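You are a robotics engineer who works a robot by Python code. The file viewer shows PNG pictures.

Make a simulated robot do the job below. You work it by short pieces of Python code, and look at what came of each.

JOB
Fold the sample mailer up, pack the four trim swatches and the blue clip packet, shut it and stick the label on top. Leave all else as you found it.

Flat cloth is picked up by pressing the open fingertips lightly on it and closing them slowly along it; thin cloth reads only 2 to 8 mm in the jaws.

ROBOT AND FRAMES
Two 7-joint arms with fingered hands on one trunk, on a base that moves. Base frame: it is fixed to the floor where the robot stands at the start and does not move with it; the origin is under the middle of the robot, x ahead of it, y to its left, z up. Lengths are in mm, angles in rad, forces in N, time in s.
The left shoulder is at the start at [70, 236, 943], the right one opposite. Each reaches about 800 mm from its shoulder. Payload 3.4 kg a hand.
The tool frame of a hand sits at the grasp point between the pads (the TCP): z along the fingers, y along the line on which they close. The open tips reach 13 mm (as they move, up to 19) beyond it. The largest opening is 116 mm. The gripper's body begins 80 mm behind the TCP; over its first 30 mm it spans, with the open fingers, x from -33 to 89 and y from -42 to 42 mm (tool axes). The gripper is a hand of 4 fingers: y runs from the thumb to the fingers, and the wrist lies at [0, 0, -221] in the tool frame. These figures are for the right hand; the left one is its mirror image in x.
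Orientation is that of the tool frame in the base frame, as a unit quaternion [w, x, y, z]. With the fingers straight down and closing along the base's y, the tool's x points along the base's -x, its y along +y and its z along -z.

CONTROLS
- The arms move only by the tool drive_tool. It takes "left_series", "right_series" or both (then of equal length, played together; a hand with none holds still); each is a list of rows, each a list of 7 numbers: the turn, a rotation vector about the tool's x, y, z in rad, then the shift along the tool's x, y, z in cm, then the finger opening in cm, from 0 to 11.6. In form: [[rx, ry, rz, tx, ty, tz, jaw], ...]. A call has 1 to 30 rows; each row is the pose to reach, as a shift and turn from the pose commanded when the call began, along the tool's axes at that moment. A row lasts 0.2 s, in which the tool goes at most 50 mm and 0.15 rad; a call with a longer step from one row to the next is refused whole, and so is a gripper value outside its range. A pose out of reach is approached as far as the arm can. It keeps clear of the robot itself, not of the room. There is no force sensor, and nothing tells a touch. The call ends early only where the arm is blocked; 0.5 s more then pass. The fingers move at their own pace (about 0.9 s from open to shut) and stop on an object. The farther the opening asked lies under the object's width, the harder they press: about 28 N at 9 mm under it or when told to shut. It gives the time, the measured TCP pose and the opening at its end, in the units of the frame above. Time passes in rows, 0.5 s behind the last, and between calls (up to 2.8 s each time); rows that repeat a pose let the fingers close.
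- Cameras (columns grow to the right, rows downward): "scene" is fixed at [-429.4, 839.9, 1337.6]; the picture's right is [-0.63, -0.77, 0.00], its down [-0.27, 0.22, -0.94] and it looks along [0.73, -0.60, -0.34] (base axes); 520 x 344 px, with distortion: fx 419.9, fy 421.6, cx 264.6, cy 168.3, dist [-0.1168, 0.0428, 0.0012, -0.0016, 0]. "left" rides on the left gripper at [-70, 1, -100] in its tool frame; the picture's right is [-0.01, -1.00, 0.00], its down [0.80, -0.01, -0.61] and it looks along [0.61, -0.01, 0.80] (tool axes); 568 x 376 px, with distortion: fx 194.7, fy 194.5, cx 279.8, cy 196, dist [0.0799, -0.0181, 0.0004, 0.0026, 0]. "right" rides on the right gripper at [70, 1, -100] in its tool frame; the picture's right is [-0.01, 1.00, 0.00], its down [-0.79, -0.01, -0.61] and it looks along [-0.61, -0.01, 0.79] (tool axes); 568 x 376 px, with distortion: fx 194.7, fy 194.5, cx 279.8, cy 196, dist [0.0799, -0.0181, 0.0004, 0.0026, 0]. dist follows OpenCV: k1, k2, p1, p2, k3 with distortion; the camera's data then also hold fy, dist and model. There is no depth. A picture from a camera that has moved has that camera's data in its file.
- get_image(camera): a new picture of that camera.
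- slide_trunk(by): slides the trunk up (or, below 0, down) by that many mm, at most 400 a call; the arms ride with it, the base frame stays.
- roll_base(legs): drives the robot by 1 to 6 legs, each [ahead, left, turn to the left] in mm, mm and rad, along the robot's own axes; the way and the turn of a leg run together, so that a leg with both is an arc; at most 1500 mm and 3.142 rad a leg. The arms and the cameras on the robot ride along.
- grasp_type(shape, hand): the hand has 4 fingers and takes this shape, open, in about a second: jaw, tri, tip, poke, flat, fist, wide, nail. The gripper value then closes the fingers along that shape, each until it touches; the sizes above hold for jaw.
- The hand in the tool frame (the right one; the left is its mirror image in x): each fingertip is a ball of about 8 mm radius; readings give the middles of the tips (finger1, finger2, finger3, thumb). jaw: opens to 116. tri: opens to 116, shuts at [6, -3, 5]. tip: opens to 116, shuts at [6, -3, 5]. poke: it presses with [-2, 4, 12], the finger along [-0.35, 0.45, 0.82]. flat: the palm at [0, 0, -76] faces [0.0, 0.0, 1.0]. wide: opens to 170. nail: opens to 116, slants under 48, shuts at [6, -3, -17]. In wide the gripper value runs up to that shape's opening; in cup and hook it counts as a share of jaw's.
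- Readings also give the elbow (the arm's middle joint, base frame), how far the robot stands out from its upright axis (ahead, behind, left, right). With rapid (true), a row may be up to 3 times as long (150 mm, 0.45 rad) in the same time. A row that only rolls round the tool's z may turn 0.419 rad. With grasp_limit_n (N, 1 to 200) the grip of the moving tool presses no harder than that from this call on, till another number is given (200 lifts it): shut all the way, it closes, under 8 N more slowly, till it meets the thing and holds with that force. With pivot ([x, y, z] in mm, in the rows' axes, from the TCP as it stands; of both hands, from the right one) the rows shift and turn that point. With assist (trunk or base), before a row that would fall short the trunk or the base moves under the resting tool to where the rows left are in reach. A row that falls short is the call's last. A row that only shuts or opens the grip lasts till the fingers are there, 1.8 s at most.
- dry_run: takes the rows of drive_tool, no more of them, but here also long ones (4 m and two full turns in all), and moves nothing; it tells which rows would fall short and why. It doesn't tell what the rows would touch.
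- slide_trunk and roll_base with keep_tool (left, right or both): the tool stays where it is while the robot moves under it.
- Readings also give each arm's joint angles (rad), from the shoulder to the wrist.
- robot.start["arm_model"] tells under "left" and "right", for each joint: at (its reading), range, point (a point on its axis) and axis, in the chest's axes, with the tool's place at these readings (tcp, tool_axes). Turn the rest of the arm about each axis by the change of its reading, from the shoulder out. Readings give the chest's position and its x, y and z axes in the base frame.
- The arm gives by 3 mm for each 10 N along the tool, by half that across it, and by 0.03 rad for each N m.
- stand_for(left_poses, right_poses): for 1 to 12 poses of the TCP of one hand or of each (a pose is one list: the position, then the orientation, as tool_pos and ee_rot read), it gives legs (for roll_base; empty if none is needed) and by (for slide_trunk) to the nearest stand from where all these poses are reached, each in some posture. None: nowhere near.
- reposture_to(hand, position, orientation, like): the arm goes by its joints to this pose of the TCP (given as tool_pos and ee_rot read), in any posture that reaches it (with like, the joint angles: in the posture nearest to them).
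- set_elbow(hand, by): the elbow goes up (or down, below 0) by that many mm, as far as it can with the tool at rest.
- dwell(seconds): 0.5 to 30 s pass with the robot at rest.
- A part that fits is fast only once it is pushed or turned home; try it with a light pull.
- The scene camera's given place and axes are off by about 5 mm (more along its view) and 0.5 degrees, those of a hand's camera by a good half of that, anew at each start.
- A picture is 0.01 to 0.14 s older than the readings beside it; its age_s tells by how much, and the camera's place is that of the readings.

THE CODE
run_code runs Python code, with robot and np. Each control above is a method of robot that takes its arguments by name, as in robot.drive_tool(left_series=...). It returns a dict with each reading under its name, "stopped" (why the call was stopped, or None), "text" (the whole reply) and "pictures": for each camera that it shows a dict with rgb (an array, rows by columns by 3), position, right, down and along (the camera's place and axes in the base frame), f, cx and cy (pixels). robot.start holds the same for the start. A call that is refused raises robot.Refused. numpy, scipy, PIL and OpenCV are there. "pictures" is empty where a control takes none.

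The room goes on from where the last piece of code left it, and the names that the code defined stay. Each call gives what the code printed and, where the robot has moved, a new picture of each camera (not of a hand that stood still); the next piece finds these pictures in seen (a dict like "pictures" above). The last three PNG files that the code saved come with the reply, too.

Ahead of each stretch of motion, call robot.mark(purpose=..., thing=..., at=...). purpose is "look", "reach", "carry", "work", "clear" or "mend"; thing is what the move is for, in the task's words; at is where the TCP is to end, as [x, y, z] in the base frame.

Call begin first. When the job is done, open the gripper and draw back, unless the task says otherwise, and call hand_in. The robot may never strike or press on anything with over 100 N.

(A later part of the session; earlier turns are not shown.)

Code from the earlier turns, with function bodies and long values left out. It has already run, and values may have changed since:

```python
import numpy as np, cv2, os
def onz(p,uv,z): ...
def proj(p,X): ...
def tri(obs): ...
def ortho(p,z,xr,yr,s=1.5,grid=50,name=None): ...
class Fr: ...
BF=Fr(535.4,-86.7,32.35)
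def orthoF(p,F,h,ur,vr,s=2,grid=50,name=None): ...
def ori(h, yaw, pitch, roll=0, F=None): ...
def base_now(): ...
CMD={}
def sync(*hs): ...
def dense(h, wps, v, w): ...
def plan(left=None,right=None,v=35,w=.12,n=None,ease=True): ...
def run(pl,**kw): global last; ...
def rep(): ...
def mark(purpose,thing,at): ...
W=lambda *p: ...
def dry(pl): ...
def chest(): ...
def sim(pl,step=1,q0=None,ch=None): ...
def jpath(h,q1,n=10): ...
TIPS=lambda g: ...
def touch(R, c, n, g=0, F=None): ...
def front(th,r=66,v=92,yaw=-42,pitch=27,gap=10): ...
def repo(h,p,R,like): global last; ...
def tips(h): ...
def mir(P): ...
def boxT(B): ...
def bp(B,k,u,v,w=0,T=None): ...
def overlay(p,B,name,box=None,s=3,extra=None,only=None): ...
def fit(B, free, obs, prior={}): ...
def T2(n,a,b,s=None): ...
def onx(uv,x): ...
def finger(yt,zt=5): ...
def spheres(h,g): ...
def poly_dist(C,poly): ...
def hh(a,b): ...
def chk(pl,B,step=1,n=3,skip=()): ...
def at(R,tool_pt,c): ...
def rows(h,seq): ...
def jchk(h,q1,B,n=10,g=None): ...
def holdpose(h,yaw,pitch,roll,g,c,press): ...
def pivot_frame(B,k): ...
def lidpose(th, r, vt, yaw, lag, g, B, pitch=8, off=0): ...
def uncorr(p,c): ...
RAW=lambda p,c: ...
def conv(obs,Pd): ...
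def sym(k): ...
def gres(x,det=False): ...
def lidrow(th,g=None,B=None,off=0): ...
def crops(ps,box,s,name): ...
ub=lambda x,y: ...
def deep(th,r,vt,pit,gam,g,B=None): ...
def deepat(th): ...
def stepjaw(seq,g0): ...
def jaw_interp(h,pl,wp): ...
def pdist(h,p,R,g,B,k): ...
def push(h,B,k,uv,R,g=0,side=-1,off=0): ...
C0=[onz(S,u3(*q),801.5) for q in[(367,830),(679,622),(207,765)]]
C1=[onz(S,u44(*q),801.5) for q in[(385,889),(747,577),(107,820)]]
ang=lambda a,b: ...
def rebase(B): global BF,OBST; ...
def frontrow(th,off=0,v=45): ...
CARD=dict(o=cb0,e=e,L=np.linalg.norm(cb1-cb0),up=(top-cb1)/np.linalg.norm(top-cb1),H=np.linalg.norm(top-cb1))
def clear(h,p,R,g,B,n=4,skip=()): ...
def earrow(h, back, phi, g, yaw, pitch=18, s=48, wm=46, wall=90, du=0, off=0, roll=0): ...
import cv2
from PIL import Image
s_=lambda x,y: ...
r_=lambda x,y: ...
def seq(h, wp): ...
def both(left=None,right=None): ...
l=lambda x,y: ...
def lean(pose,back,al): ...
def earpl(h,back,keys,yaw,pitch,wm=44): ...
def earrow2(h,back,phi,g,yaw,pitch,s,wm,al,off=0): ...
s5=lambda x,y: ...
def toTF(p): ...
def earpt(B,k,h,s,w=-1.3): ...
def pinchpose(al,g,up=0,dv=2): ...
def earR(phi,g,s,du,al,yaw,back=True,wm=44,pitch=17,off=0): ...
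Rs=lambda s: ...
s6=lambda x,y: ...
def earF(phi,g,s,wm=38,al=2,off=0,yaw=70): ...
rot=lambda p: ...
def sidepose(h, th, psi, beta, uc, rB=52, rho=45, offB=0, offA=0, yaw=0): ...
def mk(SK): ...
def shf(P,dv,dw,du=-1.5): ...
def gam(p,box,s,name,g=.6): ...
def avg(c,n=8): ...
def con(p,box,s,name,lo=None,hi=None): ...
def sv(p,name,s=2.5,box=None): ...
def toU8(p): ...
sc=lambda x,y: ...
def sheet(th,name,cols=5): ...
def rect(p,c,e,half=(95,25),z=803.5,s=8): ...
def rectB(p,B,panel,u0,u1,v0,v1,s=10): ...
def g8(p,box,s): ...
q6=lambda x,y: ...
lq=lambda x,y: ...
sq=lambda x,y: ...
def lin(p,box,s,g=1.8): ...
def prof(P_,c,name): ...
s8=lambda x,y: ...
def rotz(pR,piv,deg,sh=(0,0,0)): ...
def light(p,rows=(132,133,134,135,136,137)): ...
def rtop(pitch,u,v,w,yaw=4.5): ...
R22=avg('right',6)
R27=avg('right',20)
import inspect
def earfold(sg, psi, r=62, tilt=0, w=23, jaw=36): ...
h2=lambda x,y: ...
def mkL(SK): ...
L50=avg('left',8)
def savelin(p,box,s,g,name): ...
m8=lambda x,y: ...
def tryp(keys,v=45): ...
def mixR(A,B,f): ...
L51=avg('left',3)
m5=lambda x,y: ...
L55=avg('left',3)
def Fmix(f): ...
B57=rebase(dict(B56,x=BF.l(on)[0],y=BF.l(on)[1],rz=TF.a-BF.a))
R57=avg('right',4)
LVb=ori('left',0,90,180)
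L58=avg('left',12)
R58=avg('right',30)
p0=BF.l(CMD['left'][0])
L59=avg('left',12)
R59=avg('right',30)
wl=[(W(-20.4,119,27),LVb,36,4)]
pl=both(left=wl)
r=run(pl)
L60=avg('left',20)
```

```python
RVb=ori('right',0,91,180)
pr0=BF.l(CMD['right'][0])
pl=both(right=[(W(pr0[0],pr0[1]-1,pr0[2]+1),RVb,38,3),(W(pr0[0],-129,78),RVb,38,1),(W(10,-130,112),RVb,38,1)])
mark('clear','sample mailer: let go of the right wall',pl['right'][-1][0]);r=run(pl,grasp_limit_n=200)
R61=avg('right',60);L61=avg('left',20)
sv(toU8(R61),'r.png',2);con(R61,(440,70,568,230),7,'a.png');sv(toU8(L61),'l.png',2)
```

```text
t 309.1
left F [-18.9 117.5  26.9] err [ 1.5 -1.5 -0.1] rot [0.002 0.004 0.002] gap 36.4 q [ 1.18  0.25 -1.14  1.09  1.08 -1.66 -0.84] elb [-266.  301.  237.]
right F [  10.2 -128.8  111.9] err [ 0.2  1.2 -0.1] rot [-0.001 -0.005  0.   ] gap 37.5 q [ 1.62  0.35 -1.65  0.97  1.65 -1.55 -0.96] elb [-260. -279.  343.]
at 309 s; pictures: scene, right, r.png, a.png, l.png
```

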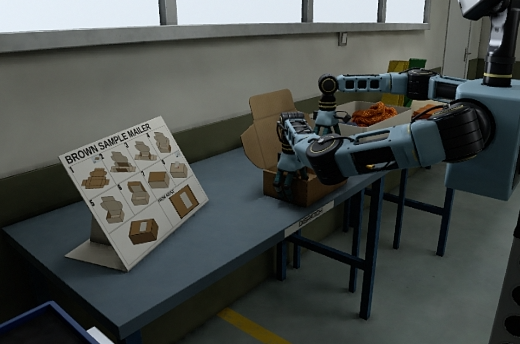

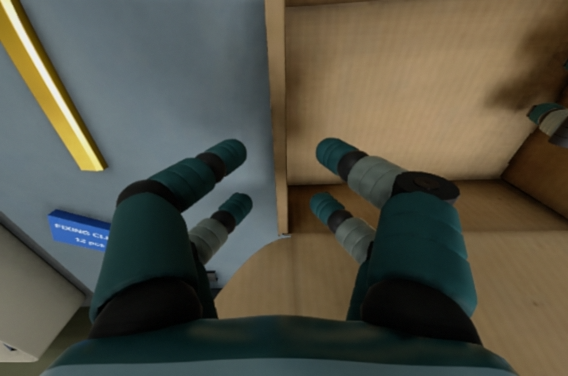

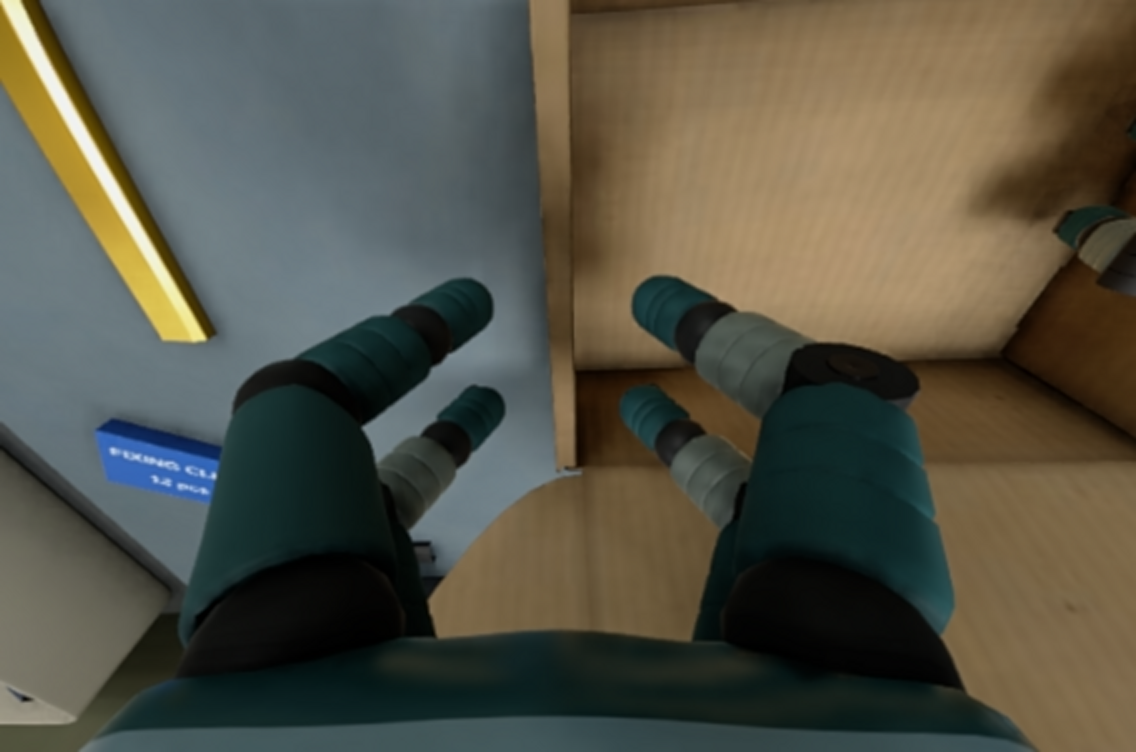

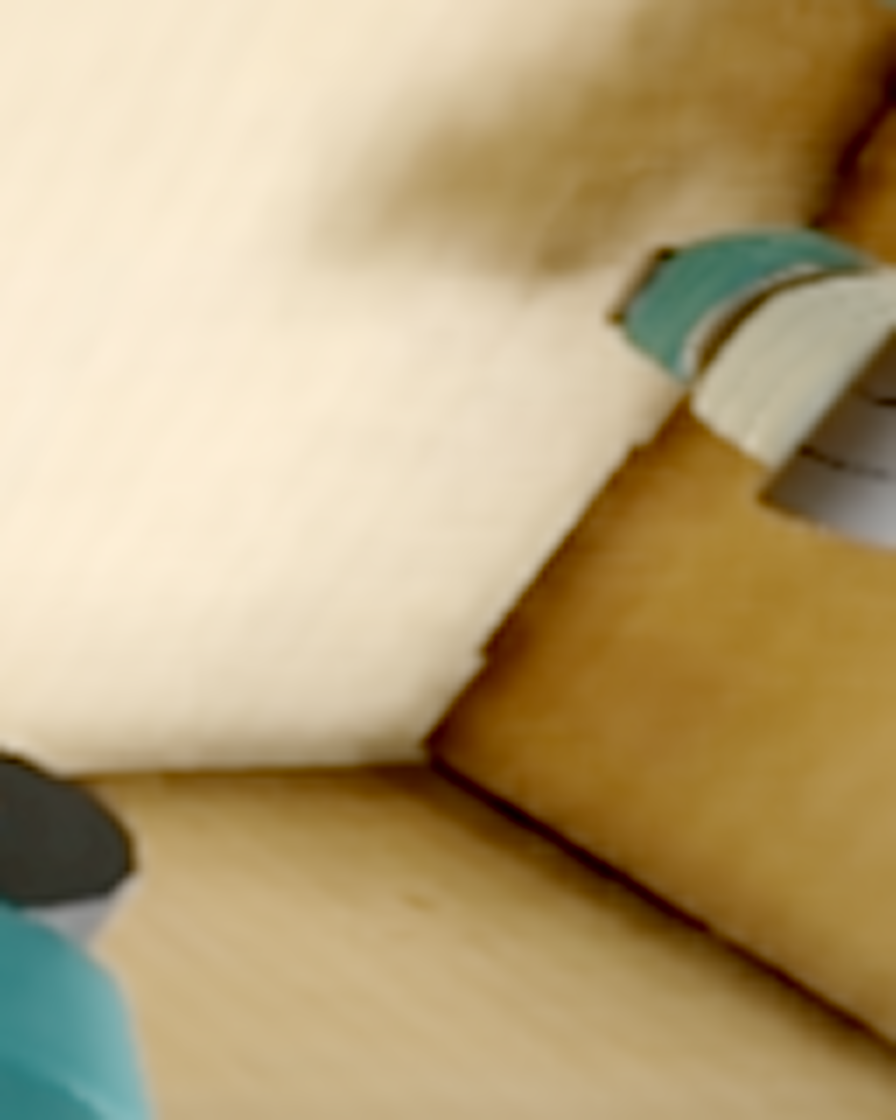

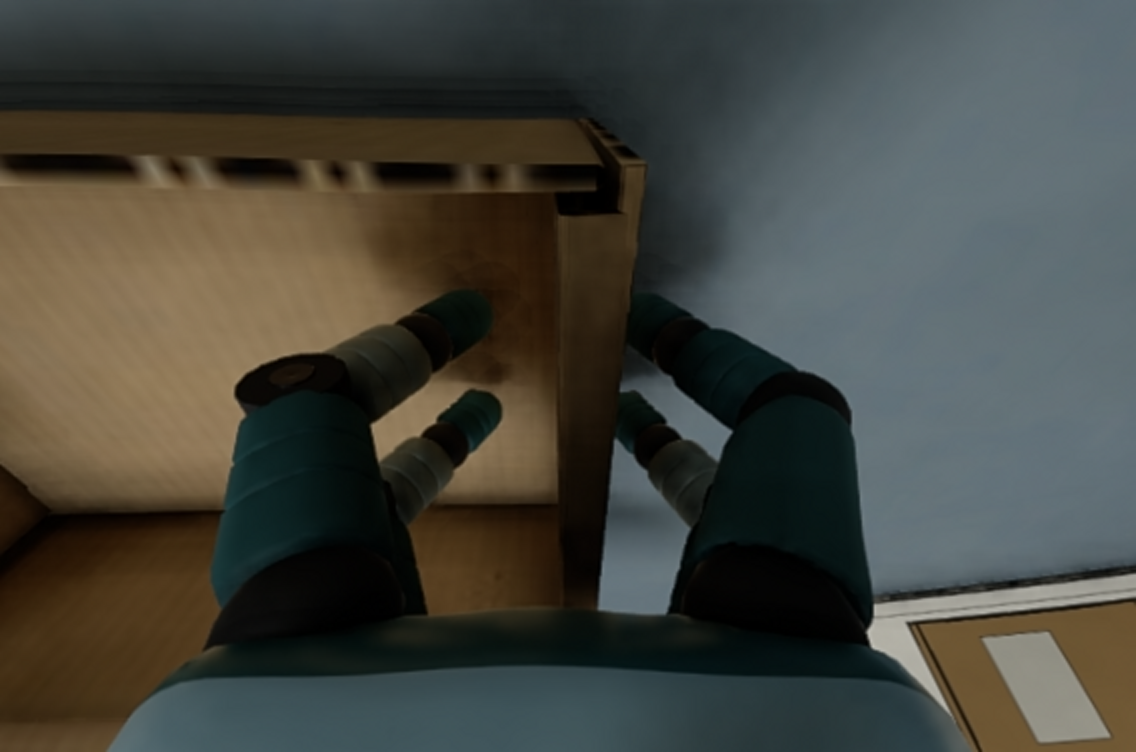

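```python
from scipy.ndimage import map_coordinates
L61=avg('left',60)
def wallview(p,v,u0=0,u1=85,w0=-8,w1=16,s=12,F=None):
    F=F or BF
    U_,W_=np.meshgrid(np.arange(u0,u1,1/s),np.arange(w1,w0,-1/s));X=np.c_[U_.ravel(),np.full(U_.size,v),W_.ravel()]
    uv=proj(p,F.w(X));g=np.stack([map_coordinates(p['rgb'][...,c].astype(float),[uv[:,1],uv[:,0]],order=3,mode='nearest') for c in range(3)],-1).reshape(*U_.shape,3)
    a=np.log(np.clip(g,0,255)+4);lo,hi=np.percentile(a.mean(2),[1,99]);return np.clip((a-lo)/(hi-lo)*220,0,255).astype(np.uint8),g
a1,g1=wallview(R61,122,w0=-10,w1=18);a2,g2=wallview(L61,-124,w0=-10,w1=18)
Image.fromarray(np.concatenate([a1,np.zeros((10,a1.shape[1],3),np.uint8),a2])).save('a.png')
def edgeprof(g,w1=18,s=12):
    y=np.log(g.mean(2)+4);out=[]
    for i in range(0,y.shape[1],3*s):
        c=y[:,i:i+s].mean(1);d=np.gradient(c);k=d.argmax();out.append(round(w1-k/s,1))
    return out
print(edgeprof(g1));print(edgeprof(g2))
```

```text
[np.float64(2.8), np.float64(17.3), np.float64(17.3), np.float64(17.3), np.float64(17.2), np.float64(17.4), np.float64(17.6), np.float64(1.8), np.float64(0.4), np.float64(0.4), np.float64(0.3), np.float64(0.5), np.float64(0.7), np.float64(0.8), np.float64(0.8), np.float64(0.9), np.float64(1.0), np.float64(1.2), np.float64(1.4), np.float64(3.1), np.float64(3.1), np.float64(3.0), np.float64(3.1), np.float64(3.3), np.float64(3.0), np.float64(3.9), np.float64(-0.8), np.float64(-4.8), np.float64(-9.4)]
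[np.float64(6.2), np.float64(1.9), np.float64(-2.3), np.float64(-6.7), np.float64(9.1), np.float64(5.4), np.float64(1.8), np.float64(17.6), np.float64(14.4), np.float64(11.2), np.float64(18.0), np.float64(18.0), np.float64(16.4), np.float64(13.7), np.float64(10.9), np.float64(8.1), np.float64(5.3), np.float64(3.7), np.float64(3.6), np.float64(3.6), np.float64(3.6), np.float64(3.5), np.float64(4.2), np.float64(4.6), np.float64(4.5), np.float64(4.5), np.float64(4.5), np.float64(4.3), np.float64(4.4)]
at 309 s; pictures: a.png
```

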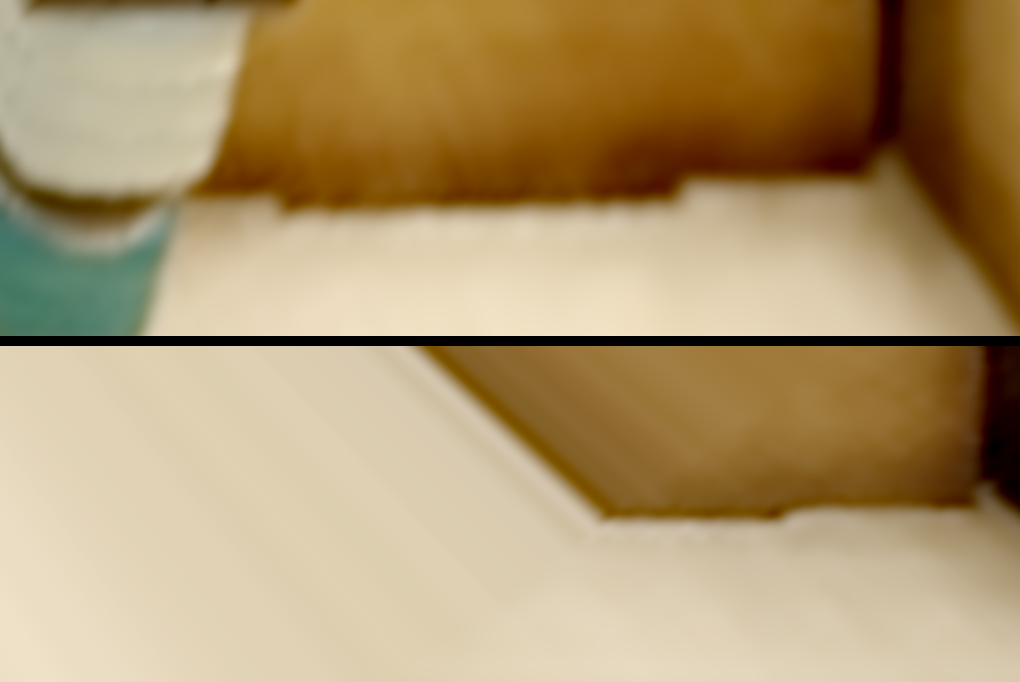

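```python
F50=Fr(410.9,-104,19.3)
a3,g3=wallview(L50,-122,u0=-10,u1=75+10,w0=-10,w1=18,F=F50)
a4,g4=wallview(L51,-122,u0=-85,u1=10,w0=-10,w1=18,F=F50)
a5,g5=wallview(L55,-122,u0=-85,u1=10,w0=-10,w1=18,F=Fr(408.6,-106.4,19.5))
Image.fromarray(np.concatenate([a3,a4,a5])).save('a.png')
for g in(g3,g4,g5): print([float(x) for x in edgeprof(g)])
print(F50.l(L50['position']),F50.l(L51['position']),BF.l(R61['position']),BF.l(L61['position']))
```

```text
[-1.4, -0.7, -0.5, -0.8, -0.8, -1.2, 3.3, -0.8, 2.8, 3.7, 3.9, 4.8, 3.9, 3.6, 3.5, 3.6, 3.8, 3.8, 3.8, 3.7, 4.0, 4.1, 4.1, 4.2, 5.8, 5.7, 5.9, 5.9, 5.7, 8.6, 5.1, -7.0]
[-2.8, 4.8, -3.4, 5.6, 8.6, -1.4, -0.2, 14.1, 16.9, 18.0, 10.2, 4.6, 4.8, 4.8, 4.6, 4.4, 4.3, 4.8, 3.1, 4.6, 0.8, 0.9, 1.9, 1.9, 2.1, 3.0, 1.3, 1.8, -0.4, 0.4, 0.0, 1.4]
[7.2, 18.0, 14.8, 5.5, 7.2, 5.8, 5.8, 5.8, 5.7, 5.8, 4.2, 4.3, 4.2, 4.2, 4.2, 4.1, 3.9, 3.8, 3.6, 3.8, 3.8, 0.6, 2.1, 4.2, 0.8, 1.4, 0.8, 2.5, 0.2, 1.4, 2.7, 2.7]
[-50.779118  124.250527  211.5599712] [-125.34578506  135.20835713  212.66423223] [ -59.16934827 -129.60273214  210.46309901] [-90.87746586 120.68118052 130.67639278]
at 309 s; pictures: a.png
```

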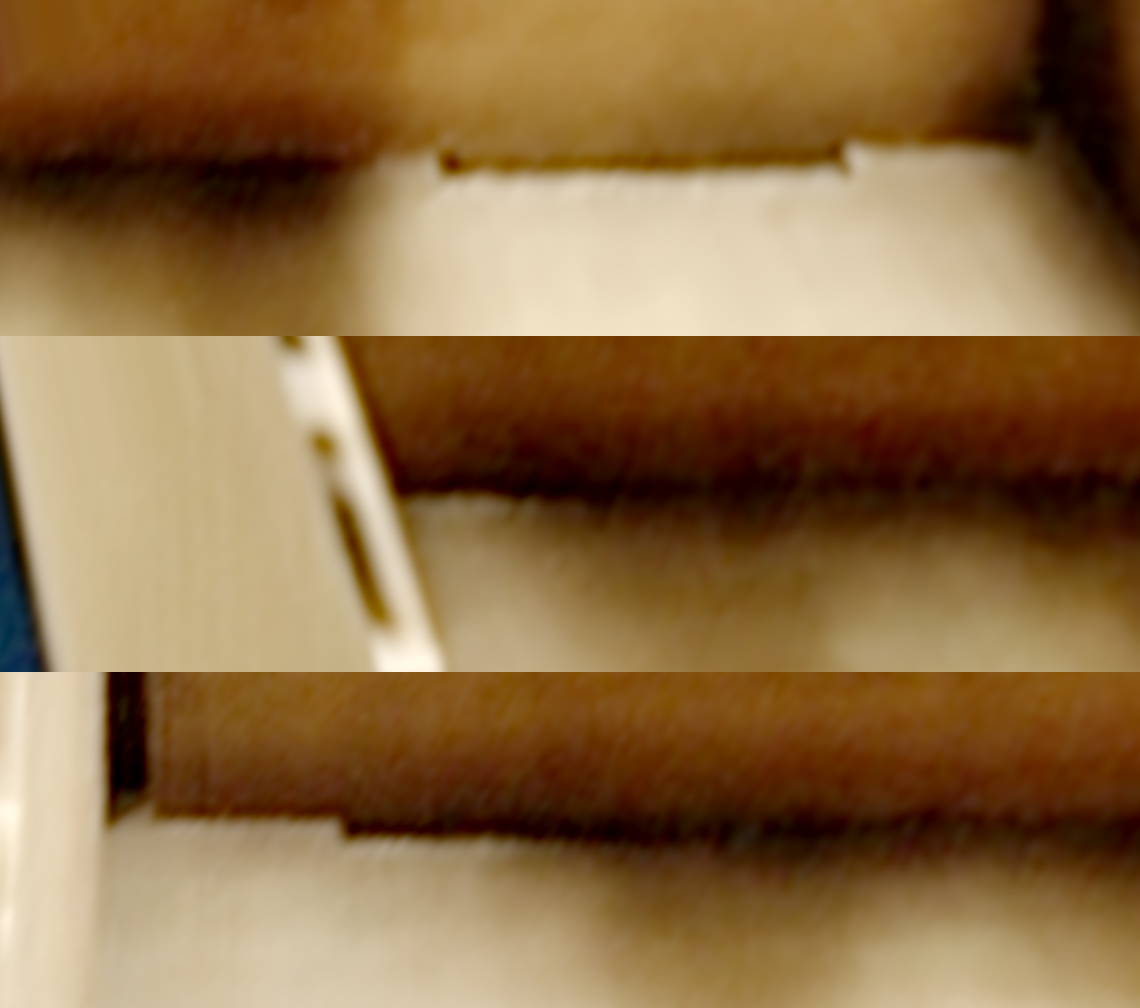

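```python
for nm,px_ in [('inner front',h2(559,216)),('outer front',h2(639,216)),('inner mid',h2(560,450)),('outer mid',h2(613,450)),('inner back',h2(563,600)),('outer back',h2(598,600))]:
    print(nm,BF.l(onz(L61,px_,802+86)).round(1))
obs=[(L61,('sideL',-83,214,-2.6),h2(646,166)),(L61,('sideL',-83,131,-2.6),h2(592,118)),(L61,('front',-163,127,-2.6),h2(597,166)),(L61,('front',-163,127,0),h2(597,192)),(L61,('base',80.7,-123,0),h2(48,514)),(R61,('base',80.7,123,0),h2(1002,358)),(R61,('base',80.7,-123,0),h2(576,370)),(R61,('sideR',83,-214,-2.6),h2(556,470)),(R61,('base',-80.7,-123,0),h2(572,14))]
B61=fit(dict(B57,topL=90,inL=90),['x','y','z','rz','sideL','front'],obs,{'z':1})
```

```text
inner front [-80.4 120.6  86. ]
outer front [-80.5 129.1  86. ]
inner mid [-45.1 121.3  86. ]
outer mid [-45.3 129.9  86. ]
inner back [  4.3 122.8  86. ]
outer back [  4.1 131.   86. ]
{'x': -0.1, 'y': -1.4, 'z': 3.8, 'rz': 0.8, 'sideL': 90.4, 'front': 90.3} res [0.2 1.9 0.6 0.8 3.8 3.8 1.  1.5 1.4]
at 309 s; pictures: none, as the robot has not moved
```

```python
LVc=ori('left',1.2,90,180)
wl=[(W(-15,124,68),LVb,36,1),(W(-6,128,110),LVc,30,1),(W(0,133.3,110),LVc,0,3),(W(0,133.3,101),LVc,0,1),(W(0,133.3,91),LVc,0,3)]
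pl=both(left=wl)
mark('work','sample mailer: press the top of the left wall home',wl[-1][0]);r=run(pl)
print(tips('left'));print([l for l in r['text'].split('\n') if any(x in l.lower() for x in('click','sound','hear'))])
L62=avg('left',6);R62=avg('right',60)
a1,g1=wallview(R62,122,u0=-85,u1=85,w0=-10,w1=18,s=6);print([float(x) for x in edgeprof(g1,s=6)])
Image.fromarray(a1).save('a.png');sv(toU8(L62),'l.png',2)
```

```text
t 311.4
left F [  1.8 131.   97.4] err [ 1.8 -2.3  6.4] rot [-0.    -0.004 -0.002] gap 0.0 q [ 1.3   0.23 -1.07  1.    1.11 -1.77 -0.89] elb [-256.  299.  268.]
right F [   9.4 -128.8  113.2] err [-0.6  1.2  1.2] rot [-0.001 -0.005  0.   ] gap 37.5 q [ 1.62  0.35 -1.65  0.96  1.65 -1.55 -0.96] elb [-253. -280.  341.]
[[-17.5 126.3  94.7]
 [ 21.1 126.2  94.7]
 [ 20.5 135.4  92.1]
 [-17.1 135.3  94.5]]
[]
[3.5, 0.3, 7.8, -9.8, 15.8, 4.7, 9.7, 18.0, 14.0, 10.8, 12.8, 13.8, 18.0, 2.8, 17.2, 18.0, 18.0, -9.2, -6.2, -4.0, -1.7, 0.7, 1.0, 1.2, 1.2, 0.8, 1.2, 1.8, 1.5, 1.5, 2.3, 3.2, 2.8, 3.8, 3.5, 3.8, 2.5, 2.5, 2.5, 2.5, 2.8, 2.8, 3.0, 2.8, 3.2, 3.2, 3.5, 5.2, 5.0, 5.2, 5.2, 5.3, 5.5, 6.2, 1.5, -2.3, -7.0]
at 311 s; pictures: scene, left, a.png, l.png
```

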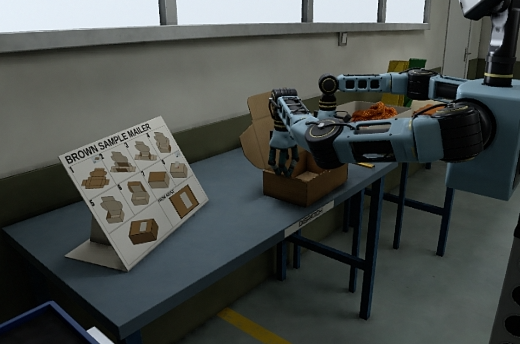

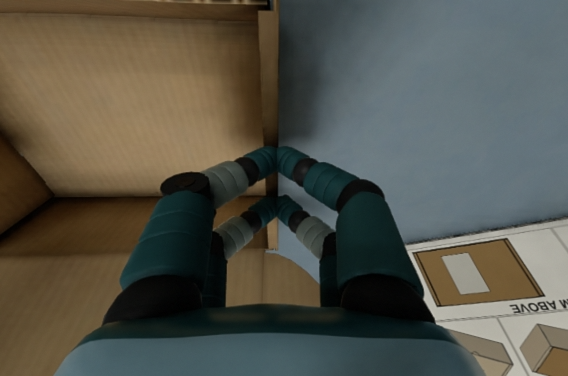

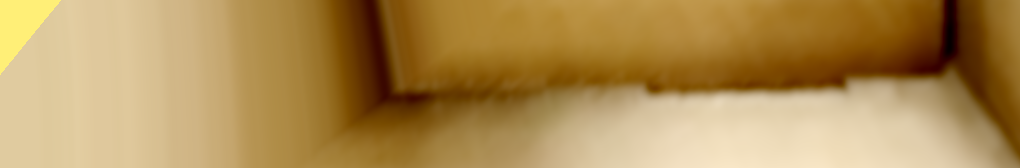

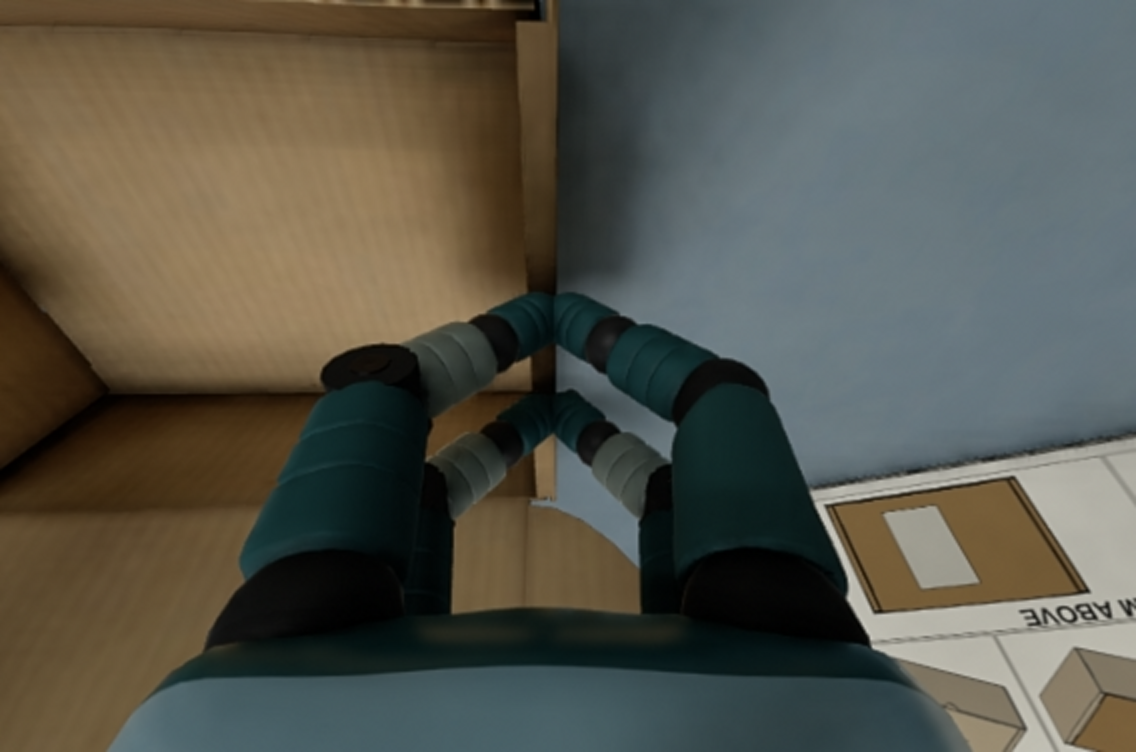

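```python
L62=avg('left',60)
a2,g2=wallview(L62,-124,u0=10,u1=85,w0=-10,w1=18);a1,g1=wallview(R62,122,u0=10,u1=85,w0=-10,w1=18)
print([float(x) for x in edgeprof(g1)]);print([float(x) for x in edgeprof(g2)]);Image.fromarray(np.concatenate([a1,a2])).save('a.png')
S62=avg('scene',10);sv(toU8(S62),'s.png',6,(230,80,390,240))
```

```text
[3.7, 3.7, 3.2, 3.8, 2.6, 2.5, 2.4, 2.6, 2.7, 2.9, 3.0, 2.9, 3.0, 3.1, 3.3, 3.2, 5.0, 5.2, 5.2, 5.2, 5.5, 8.9, 2.8, -1.5, -4.8]
[10.0, 10.9, 10.4, 11.2, 11.2, 11.3, 11.3, 11.2, 10.2, 10.1, 10.1, 10.2, 10.0, 9.9, 9.9, 10.0, 9.9, 10.0, 9.8, 10.9, 10.9, 10.8, 10.8, 10.8, 12.8]
at 311 s; pictures: a.png, s.png
```

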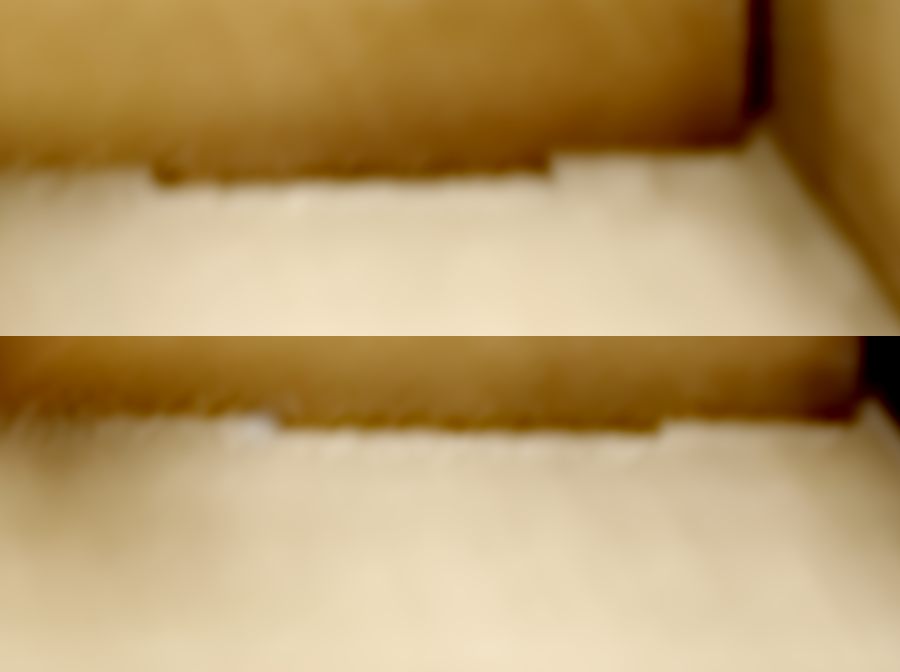

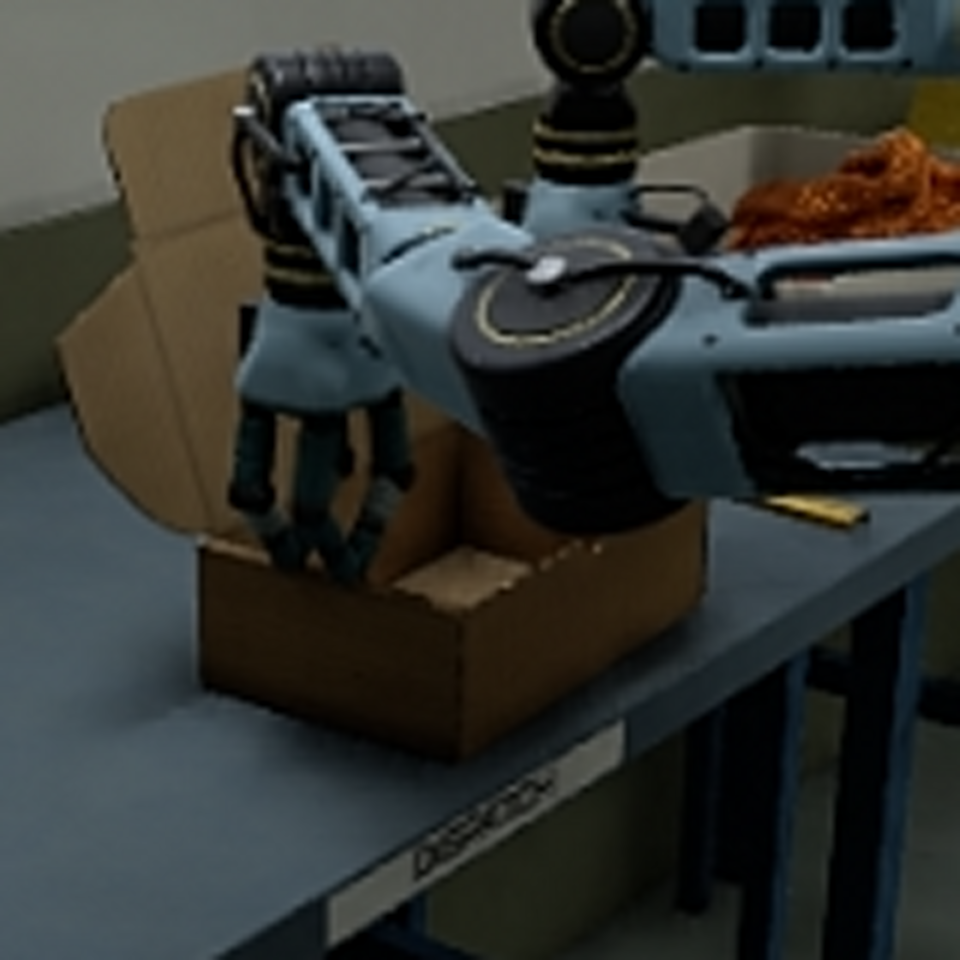

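```python
pl=both(left=[(W(0,132.5,85.5),LVc,0,2)])
mark('work','sample mailer: press the top of the left wall home',pl['left'][-1][0]);r=run(pl)
print(tips('left'));print([l for l in r['text'].split('\n') if any(x in l.lower() for x in('click','sound','hear'))])
L63=avg('left',6);R63=avg('right',60)
a1,g1=wallview(R63,122,u0=10,u1=85,w0=-10,w1=18);print([float(x) for x in edgeprof(g1)]);Image.fromarray(a1).save('a.png');sv(toU8(L63),'l.png',2)
```

```text
t 312.2
left F [  0.9 130.7  95.8] err [ 0.9 -1.8 10.3] rot [-0.003 -0.006 -0.   ] gap 0.0 q [ 1.3   0.23 -1.07  1.    1.1  -1.76 -0.9 ] elb [-259.  294.  270.]
right F [   8.8 -129.1  113.6] err [-1.2  0.9  1.6] rot [-0.001 -0.007  0.   ] gap 37.5 q [ 1.62  0.34 -1.65  0.96  1.65 -1.55 -0.96] elb [-255. -280.  339.]
[[-18.3 125.9  93.1]
 [ 19.6 126.8  92.9]
 [ 20.2 135.6  90.8]
 [-18.  134.9  92.9]]
[]
[1.4, 1.8, 2.0, 1.9, 2.2, 1.7, 1.8, 1.9, 1.9, 2.1, 2.1, 2.2, 2.2, 2.2, 2.5, 2.6, 3.2, 3.3, 3.5, 3.6, 3.6, 3.5, 3.9, -0.5, -4.0]
at 312 s; pictures: scene, a.png, l.png
```

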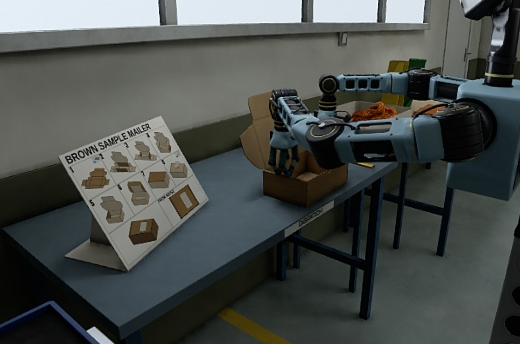

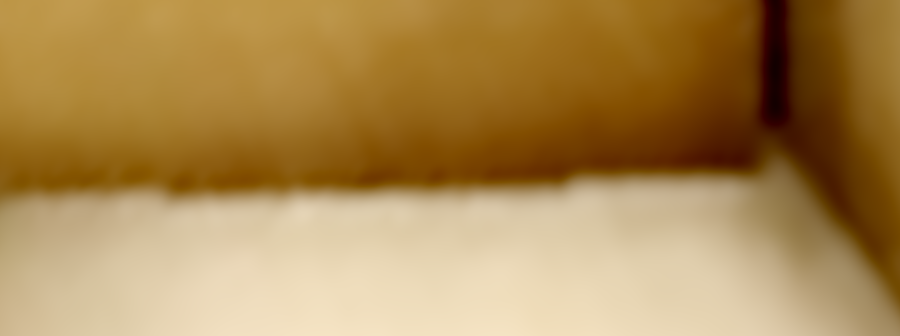

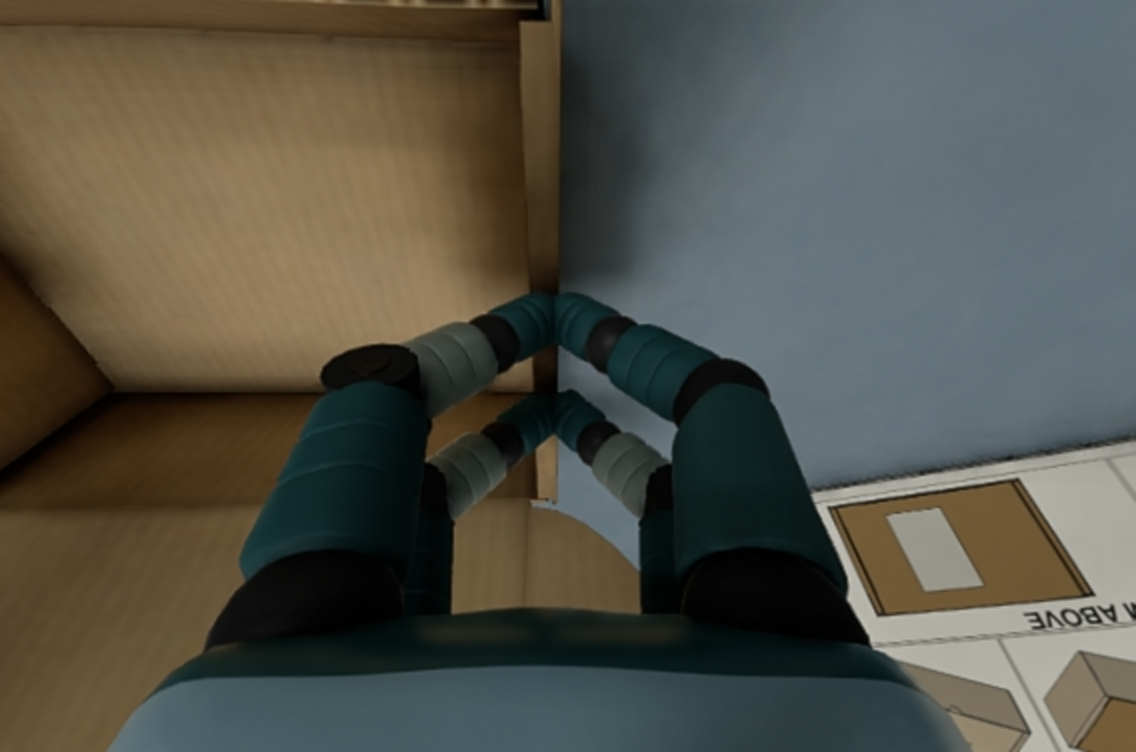

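```python
ims=[]
for p_,bx in((R63,(0,0,150,260)),(R57,(0,100,150,360)),(R27,(0,0,150,260))):
    a=cv2.resize(np.ascontiguousarray(p_['rgb'][bx[1]:bx[3],bx[0]:bx[2]]).astype(np.float32),None,fx=3.5,fy=3.5,interpolation=cv2.INTER_CUBIC);ims.append(np.clip(a*1.3,0,255).astype(np.uint8))
Image.fromarray(np.concatenate(ims,1)).save('a.png')
sv(toU8(R22),'b.png',2)
print(CARD, C0,C1)
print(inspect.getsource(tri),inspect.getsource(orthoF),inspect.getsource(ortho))
```

```text
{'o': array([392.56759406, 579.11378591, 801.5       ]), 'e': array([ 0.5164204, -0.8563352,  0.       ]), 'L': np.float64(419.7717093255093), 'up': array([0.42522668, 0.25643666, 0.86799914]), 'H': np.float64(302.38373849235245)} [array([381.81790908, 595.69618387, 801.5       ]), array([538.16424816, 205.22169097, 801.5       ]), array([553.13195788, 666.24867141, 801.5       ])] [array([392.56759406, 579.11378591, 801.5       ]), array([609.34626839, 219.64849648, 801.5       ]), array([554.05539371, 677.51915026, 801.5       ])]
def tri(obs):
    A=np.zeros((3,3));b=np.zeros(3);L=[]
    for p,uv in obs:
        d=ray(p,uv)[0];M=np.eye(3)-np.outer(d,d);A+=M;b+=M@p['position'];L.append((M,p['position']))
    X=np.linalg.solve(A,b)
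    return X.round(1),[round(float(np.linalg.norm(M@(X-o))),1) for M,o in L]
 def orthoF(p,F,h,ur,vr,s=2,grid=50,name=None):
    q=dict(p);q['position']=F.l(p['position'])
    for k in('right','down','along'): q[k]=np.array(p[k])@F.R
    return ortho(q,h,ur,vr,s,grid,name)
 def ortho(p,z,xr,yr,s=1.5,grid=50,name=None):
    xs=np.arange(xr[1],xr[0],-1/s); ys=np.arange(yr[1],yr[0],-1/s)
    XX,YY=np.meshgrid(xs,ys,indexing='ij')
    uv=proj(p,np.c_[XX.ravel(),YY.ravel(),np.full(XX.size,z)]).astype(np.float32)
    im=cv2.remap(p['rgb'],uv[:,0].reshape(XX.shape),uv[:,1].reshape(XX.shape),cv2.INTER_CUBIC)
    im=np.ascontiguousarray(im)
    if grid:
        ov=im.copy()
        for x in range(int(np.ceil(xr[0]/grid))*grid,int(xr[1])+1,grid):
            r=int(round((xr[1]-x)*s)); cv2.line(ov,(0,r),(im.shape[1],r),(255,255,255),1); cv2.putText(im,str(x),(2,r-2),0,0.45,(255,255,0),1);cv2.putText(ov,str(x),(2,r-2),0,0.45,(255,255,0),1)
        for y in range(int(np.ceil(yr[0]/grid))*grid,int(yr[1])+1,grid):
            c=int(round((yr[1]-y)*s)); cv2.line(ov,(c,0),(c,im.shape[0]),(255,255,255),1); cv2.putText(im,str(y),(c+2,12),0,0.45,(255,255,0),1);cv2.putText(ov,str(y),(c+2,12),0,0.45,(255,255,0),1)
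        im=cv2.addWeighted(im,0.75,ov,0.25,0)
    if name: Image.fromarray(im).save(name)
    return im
at 312 s; pictures: a.png, b.png
```

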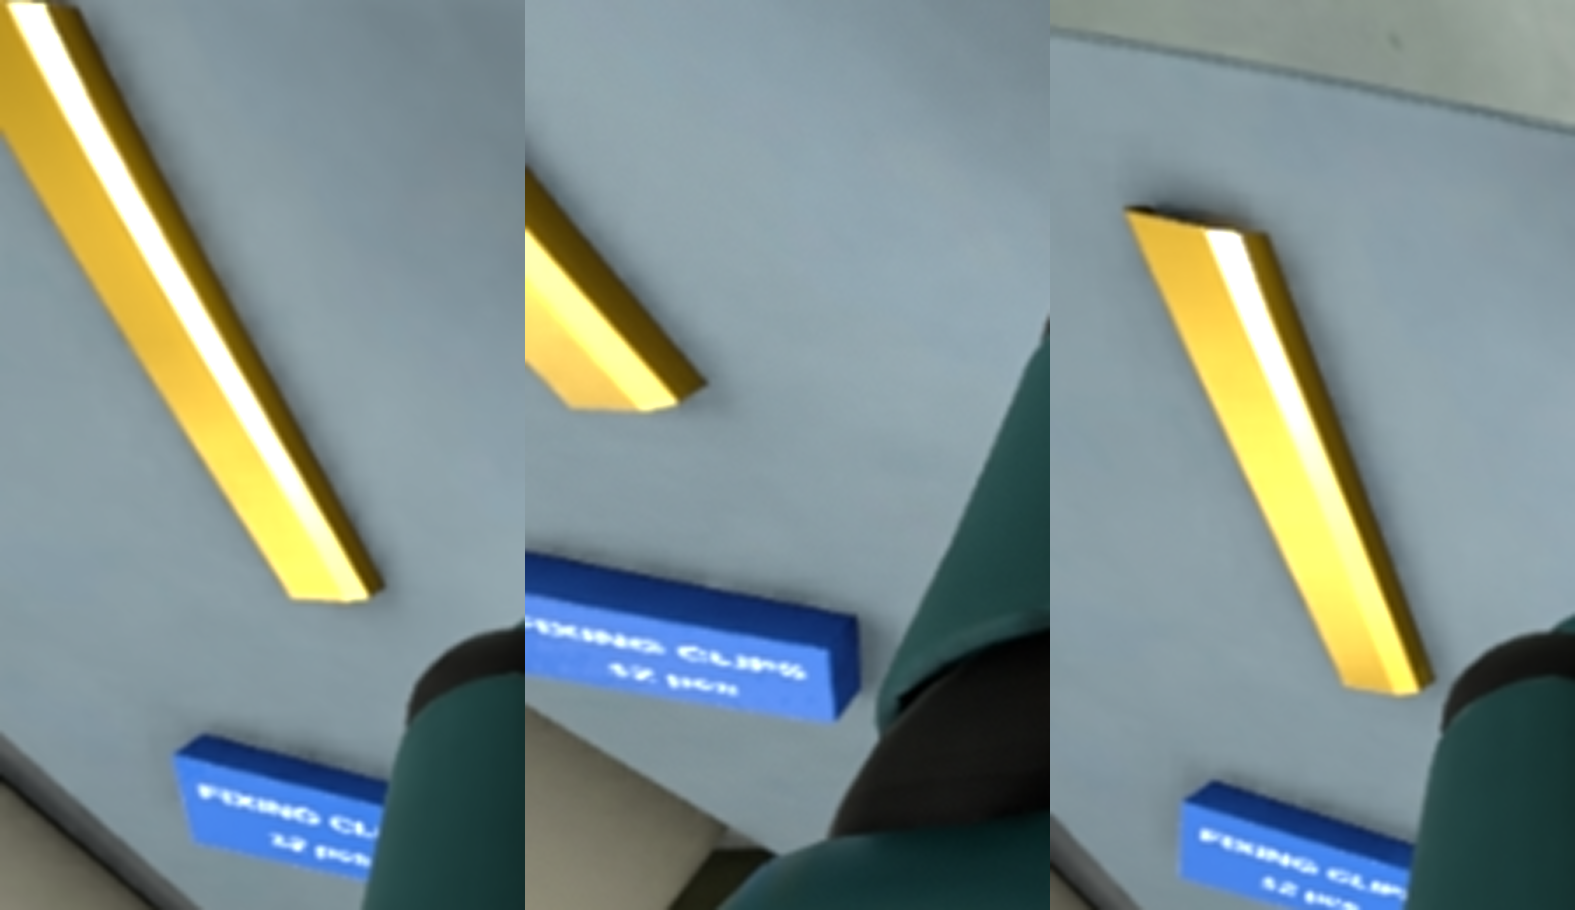

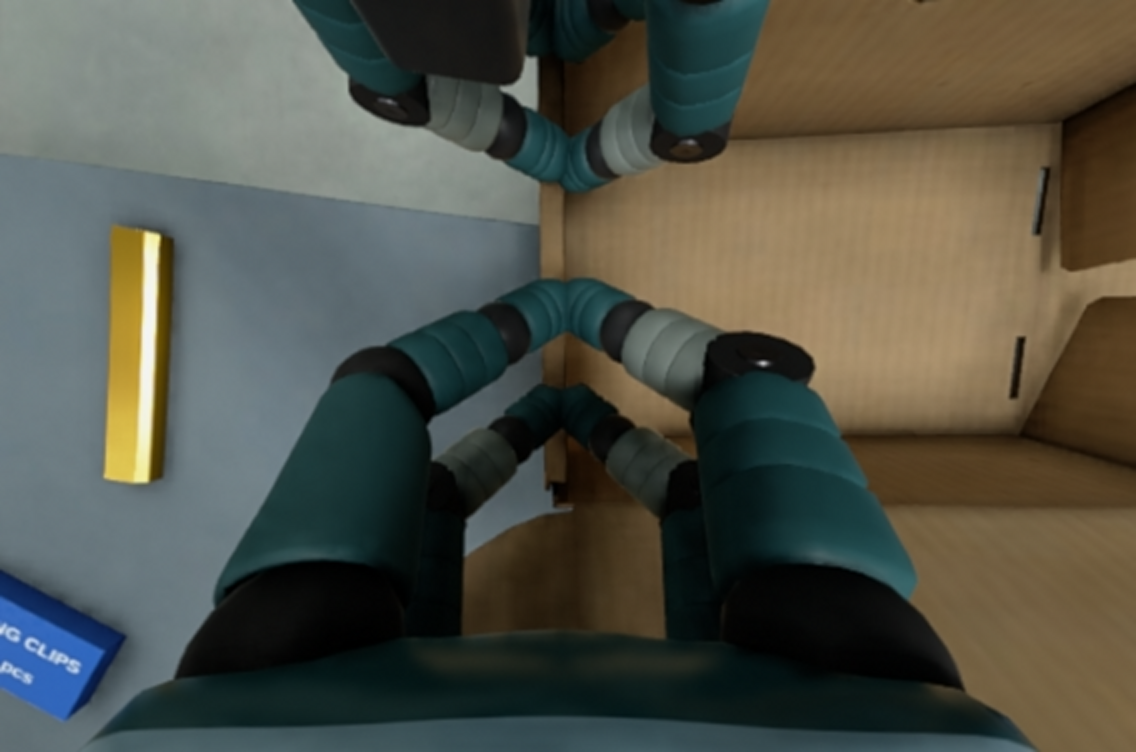

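```python
z35=lambda x,y,ox=0,oy=0:np.array([(x-ox+.5)/3.5-.5,(y+.5)/3.5-.5+oy])
far=[((385,587),(708,383),(1434,680),(163,478)),((368,599),(678,404),(1418,694),(151,483)),((347,603),(645,411),(1400,696),(136,484)),((291,597),(569,406),(1343,686),(105,479))]
for a_,b_,c_,d_ in far:
    o=[(R63,z35(*a_)),(R57,z35(*b_,525,100)),(R27,z35(*c_,1050)),(R22,h2(*d_))]
    print(tri(o),[onz(*x,801.5).round(0)[:2].tolist() for x in o])
near=[((1269,236),(173,238)),((1243,232),(160,233)),((1206,229),(145,231)),((1126,208),(112,225))]
for (c_,d_),z in zip(near,(801.5,807,811,811)):
    o=[(R27,z35(*c_,1050)),(R22,h2(*d_))];print(tri(o),[onz(*x,z).round(0)[:2].tolist() for x in o])
print('packet')
for o in ([(R57,z35(857,617,525,100)),(R22,h2(126,637))],[(R57,z35(828,649,525,100)),(R22,h2(112,654))],[(R57,z35(836,721,525,100)),(R22,h2(65,720))],[(R63,z35(176,755)),(R27,z35(1183,801,1050))],[(R63,z35(193,841)),(R27,z35(1181,876,1050))],[(R63,z35(204,735)),(R27,z35(1215,782,1050))]):
    print(tri(o),[onz(*x,801.5).round(0)[:2].tolist() for x in o],[onz(*x,819).round(0)[:2].tolist() for x in o])
```

```text
(array([ 613. , -409.3,  797.6]), [1.1, 1.2, 0.9, 1.4]) [[609.0, -406.0], [607.0, -404.0], [610.0, -406.0], [612.0, -406.0]]
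(array([ 612.7, -408.6,  806. ]), [1.2, 1.4, 1.1, 1.6]) [[615.0, -413.0], [616.0, -415.0], [619.0, -412.0], [617.0, -412.0]]
(array([ 613.1, -413. ,  809.1]), [1.0, 1.5, 1.0, 1.6]) [[618.0, -421.0], [620.0, -424.0], [622.0, -418.0], [620.0, -420.0]]
(array([ 615.2, -430.5,  808.2]), [1.2, 1.4, 0.9, 1.8]) [[619.0, -437.0], [622.0, -441.0], [623.0, -436.0], [622.0, -437.0]]
(array([ 472.6, -424.4,  798.5]), [0.6, 0.6]) [[471.0, -421.0], [473.0, -422.0]]
(array([ 471.7, -425.4,  804.3]), [0.8, 0.8]) [[470.0, -422.0], [472.0, -424.0]]
(array([ 473.1, -431.4,  806.3]), [0.4, 0.4]) [[471.0, -427.0], [473.0, -427.0]]
(array([ 475.5, -449.9,  804.1]), [0.5, 0.5]) [[473.0, -443.0], [475.0, -443.0]]
packet
(array([ 727.3, -413.8,  795.2]), [0.4, 0.4]) [[716.0, -406.0], [720.0, -408.0]] [[682.0, -384.0], [701.0, -392.0]]
(array([ 726.8, -411.4,  807.3]), [2.6, 2.6]) [[739.0, -423.0], [734.0, -414.0]] [[703.0, -398.0], [714.0, -398.0]]
(array([ 779.8, -428.7,  808. ]), [0.3, 0.3]) [[796.0, -439.0], [789.0, -435.0]] [[753.0, -412.0], [764.0, -417.0]]
(array([ 688.4, -489.2,  816.1]), [0.0, 0.0]) [[706.0, -509.0], [711.0, -507.0]] [[685.0, -485.0], [684.0, -486.0]]
(array([ 733.6, -499.4,  820.3]), [0.3, 0.3]) [[761.0, -526.0], [766.0, -523.0]] [[736.0, -502.0], [735.0, -501.0]]
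(array([ 684.5, -484.7,  808.3]), [0.1, 0.1]) [[692.0, -493.0], [694.0, -492.0]] [[673.0, -472.0], [669.0, -472.0]]
at 312 s; pictures: none, as the robot has not moved
```

```python
gold=np.array([542.5,-428,801.5]);gyaw=6.3
def RVw(h,yaw_world,pitch=90): return ori(h,yaw_world,pitch,180,Fr(0,0,0))
b0=base_now();FB=Fr(b0[0],b0[1],np.degrees(b0[2]))
pPark=FB.w([290,430,150]);RPark=ori('left',20,90,180,FB)
pG=gold+[0,0,62]
pl=plan(left=[(W(0,133,112),LVc,0,14),(W(-40,165,140),LVc,0,40),(pPark,RPark,0,45)],right=[(W(5,-200,112),RVw('right',9),46,36),(pG+[0,12,18],RVw('right',gyaw),46,36),(pG,RVw('right',gyaw),46,20)])
chk(pl,B61,2,2);sim(pl,20)
if dry(pl):
    mark('reach','gold trim swatch',pG);r=run(pl)
R64=avg('right',6);L64=avg('left',6)
orthoF(toU8(R64),Fr(gold[0],gold[1],gyaw),5,(-100,100),(-60,60),s=4,grid=20,name='a.png');sv(toU8(L64),'l.png',2)
```

```text
l 0 [  0. 133.  91.] [(-8, 'topL', 'tipc+'), (-7, 'inL', 'tipc+')] hands 159
l 2 [ -5. 137. 121.] [(21, 'topL', 'tipc+'), (22, 'sideL', 'tipb+')] hands 199
l 4 [-63. 185. 142.] [(62, 'sideL', 'tipc+'), (62, 'topL', 'tipc+')] hands 288
l 6 [-116.  237.  146.] [(107, 'sideL', 'disb+'), (107, 'topL', 'midb+')] hands 389
l 8 [-171.  294.  148.] [(139, 'table', 'tipb+'), (164, 'sideL', 'knub+')] hands 498
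l 10 [-228.  359.  149.] [(162, 'table', 'tipb+'), (238, 'sideL', 'knub+')] hands 604
l 12 [-286.  432.  150.] [(199, 'table', 'tipb+'), (325, 'sideL', 'knub+')] hands 706
l 13 [-301.  451.  150.] [(210, 'table', 'tipb+'), (349, 'sideL', 'knub+')] hands 731
r 0 [   9. -139.  112.] [(18, 'inR', 'tipb+'), (18, 'topR', 'tipb+')] hands 159
r 2 [   7. -177.  112.] [(16, 'topR', 'tipc+'), (17, 'sideR', 'tipc+')] hands 199
r 4 [   3. -215.  111.] [(46, 'sideR', 'tipc+'), (46, 'topR', 'tipc+')] hands 288
r 6 [  -1. -258.  105.] [(80, 'dustR', 'knub+'), (80, 'sideR', 'midc+')] hands 389
r 8 [  -6. -298.   95.] [(72, 'gold', 'tipb-'), (82, 'table', 'tipc+')] hands 498
r 10 [ -10. -327.   82.] [(59, 'gold', 'tipc-'), (70, 'table', 'tipc+')] hands 604
r 12 [ -13. -341.   66.] [(46, 'gold', 'tipc-'), (54, 'table', 'tipc+')] hands 706
r 13 [ -13. -343.   62.] [(42, 'gold', 'tipb+'), (49, 'table', 'tipc+')] hands 731
left 0 [  0. 133.  91.] [ 1.41  0.26 -1.31  0.97  1.32 -1.66 -0.87] 0 0.0 d 538.0 elb [-253.  301.  294.]
left 13 [-301.  451.  150.] [ 1.11  2.01 -1.06  2.27  1.77 -1.51 -0.91] 0 0.0 d 296.0 elb [-599.  517.  384.]
right 0 [   9. -139.  112.] [ 1.58  0.35 -1.59  0.93  1.6  -1.58 -0.99] 0 0.0 d 541.0 elb [-257. -281.  335.]
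right 13 [ -13. -343.   62.] [ 1.42  0.8  -1.48  1.05  1.49 -1.51 -1.24] 0 0.0 d 529.0 elb [-314. -389.  303.]
rows 14 every row is in reach
t 315.8
left F [-299.7  450.5  149.5] err [ 1.6 -0.6 -0.5] rot [-0.004 -0.006 -0.001] gap 0.0 q [ 1.17  2.01 -1.11  2.28  1.76 -1.52 -0.91] elb [-601.  517.  377.]
right F [ -12.7 -342.5   62.6] err [0.5 0.2 1.1] rot [-0.001 -0.006  0.004] gap 46.5 q [ 1.54  0.82 -1.69  1.08  1.62 -1.44 -1.23] elb [-315. -393.  322.]
at 316 s; pictures: scene, right, left, a.png, l.png
```

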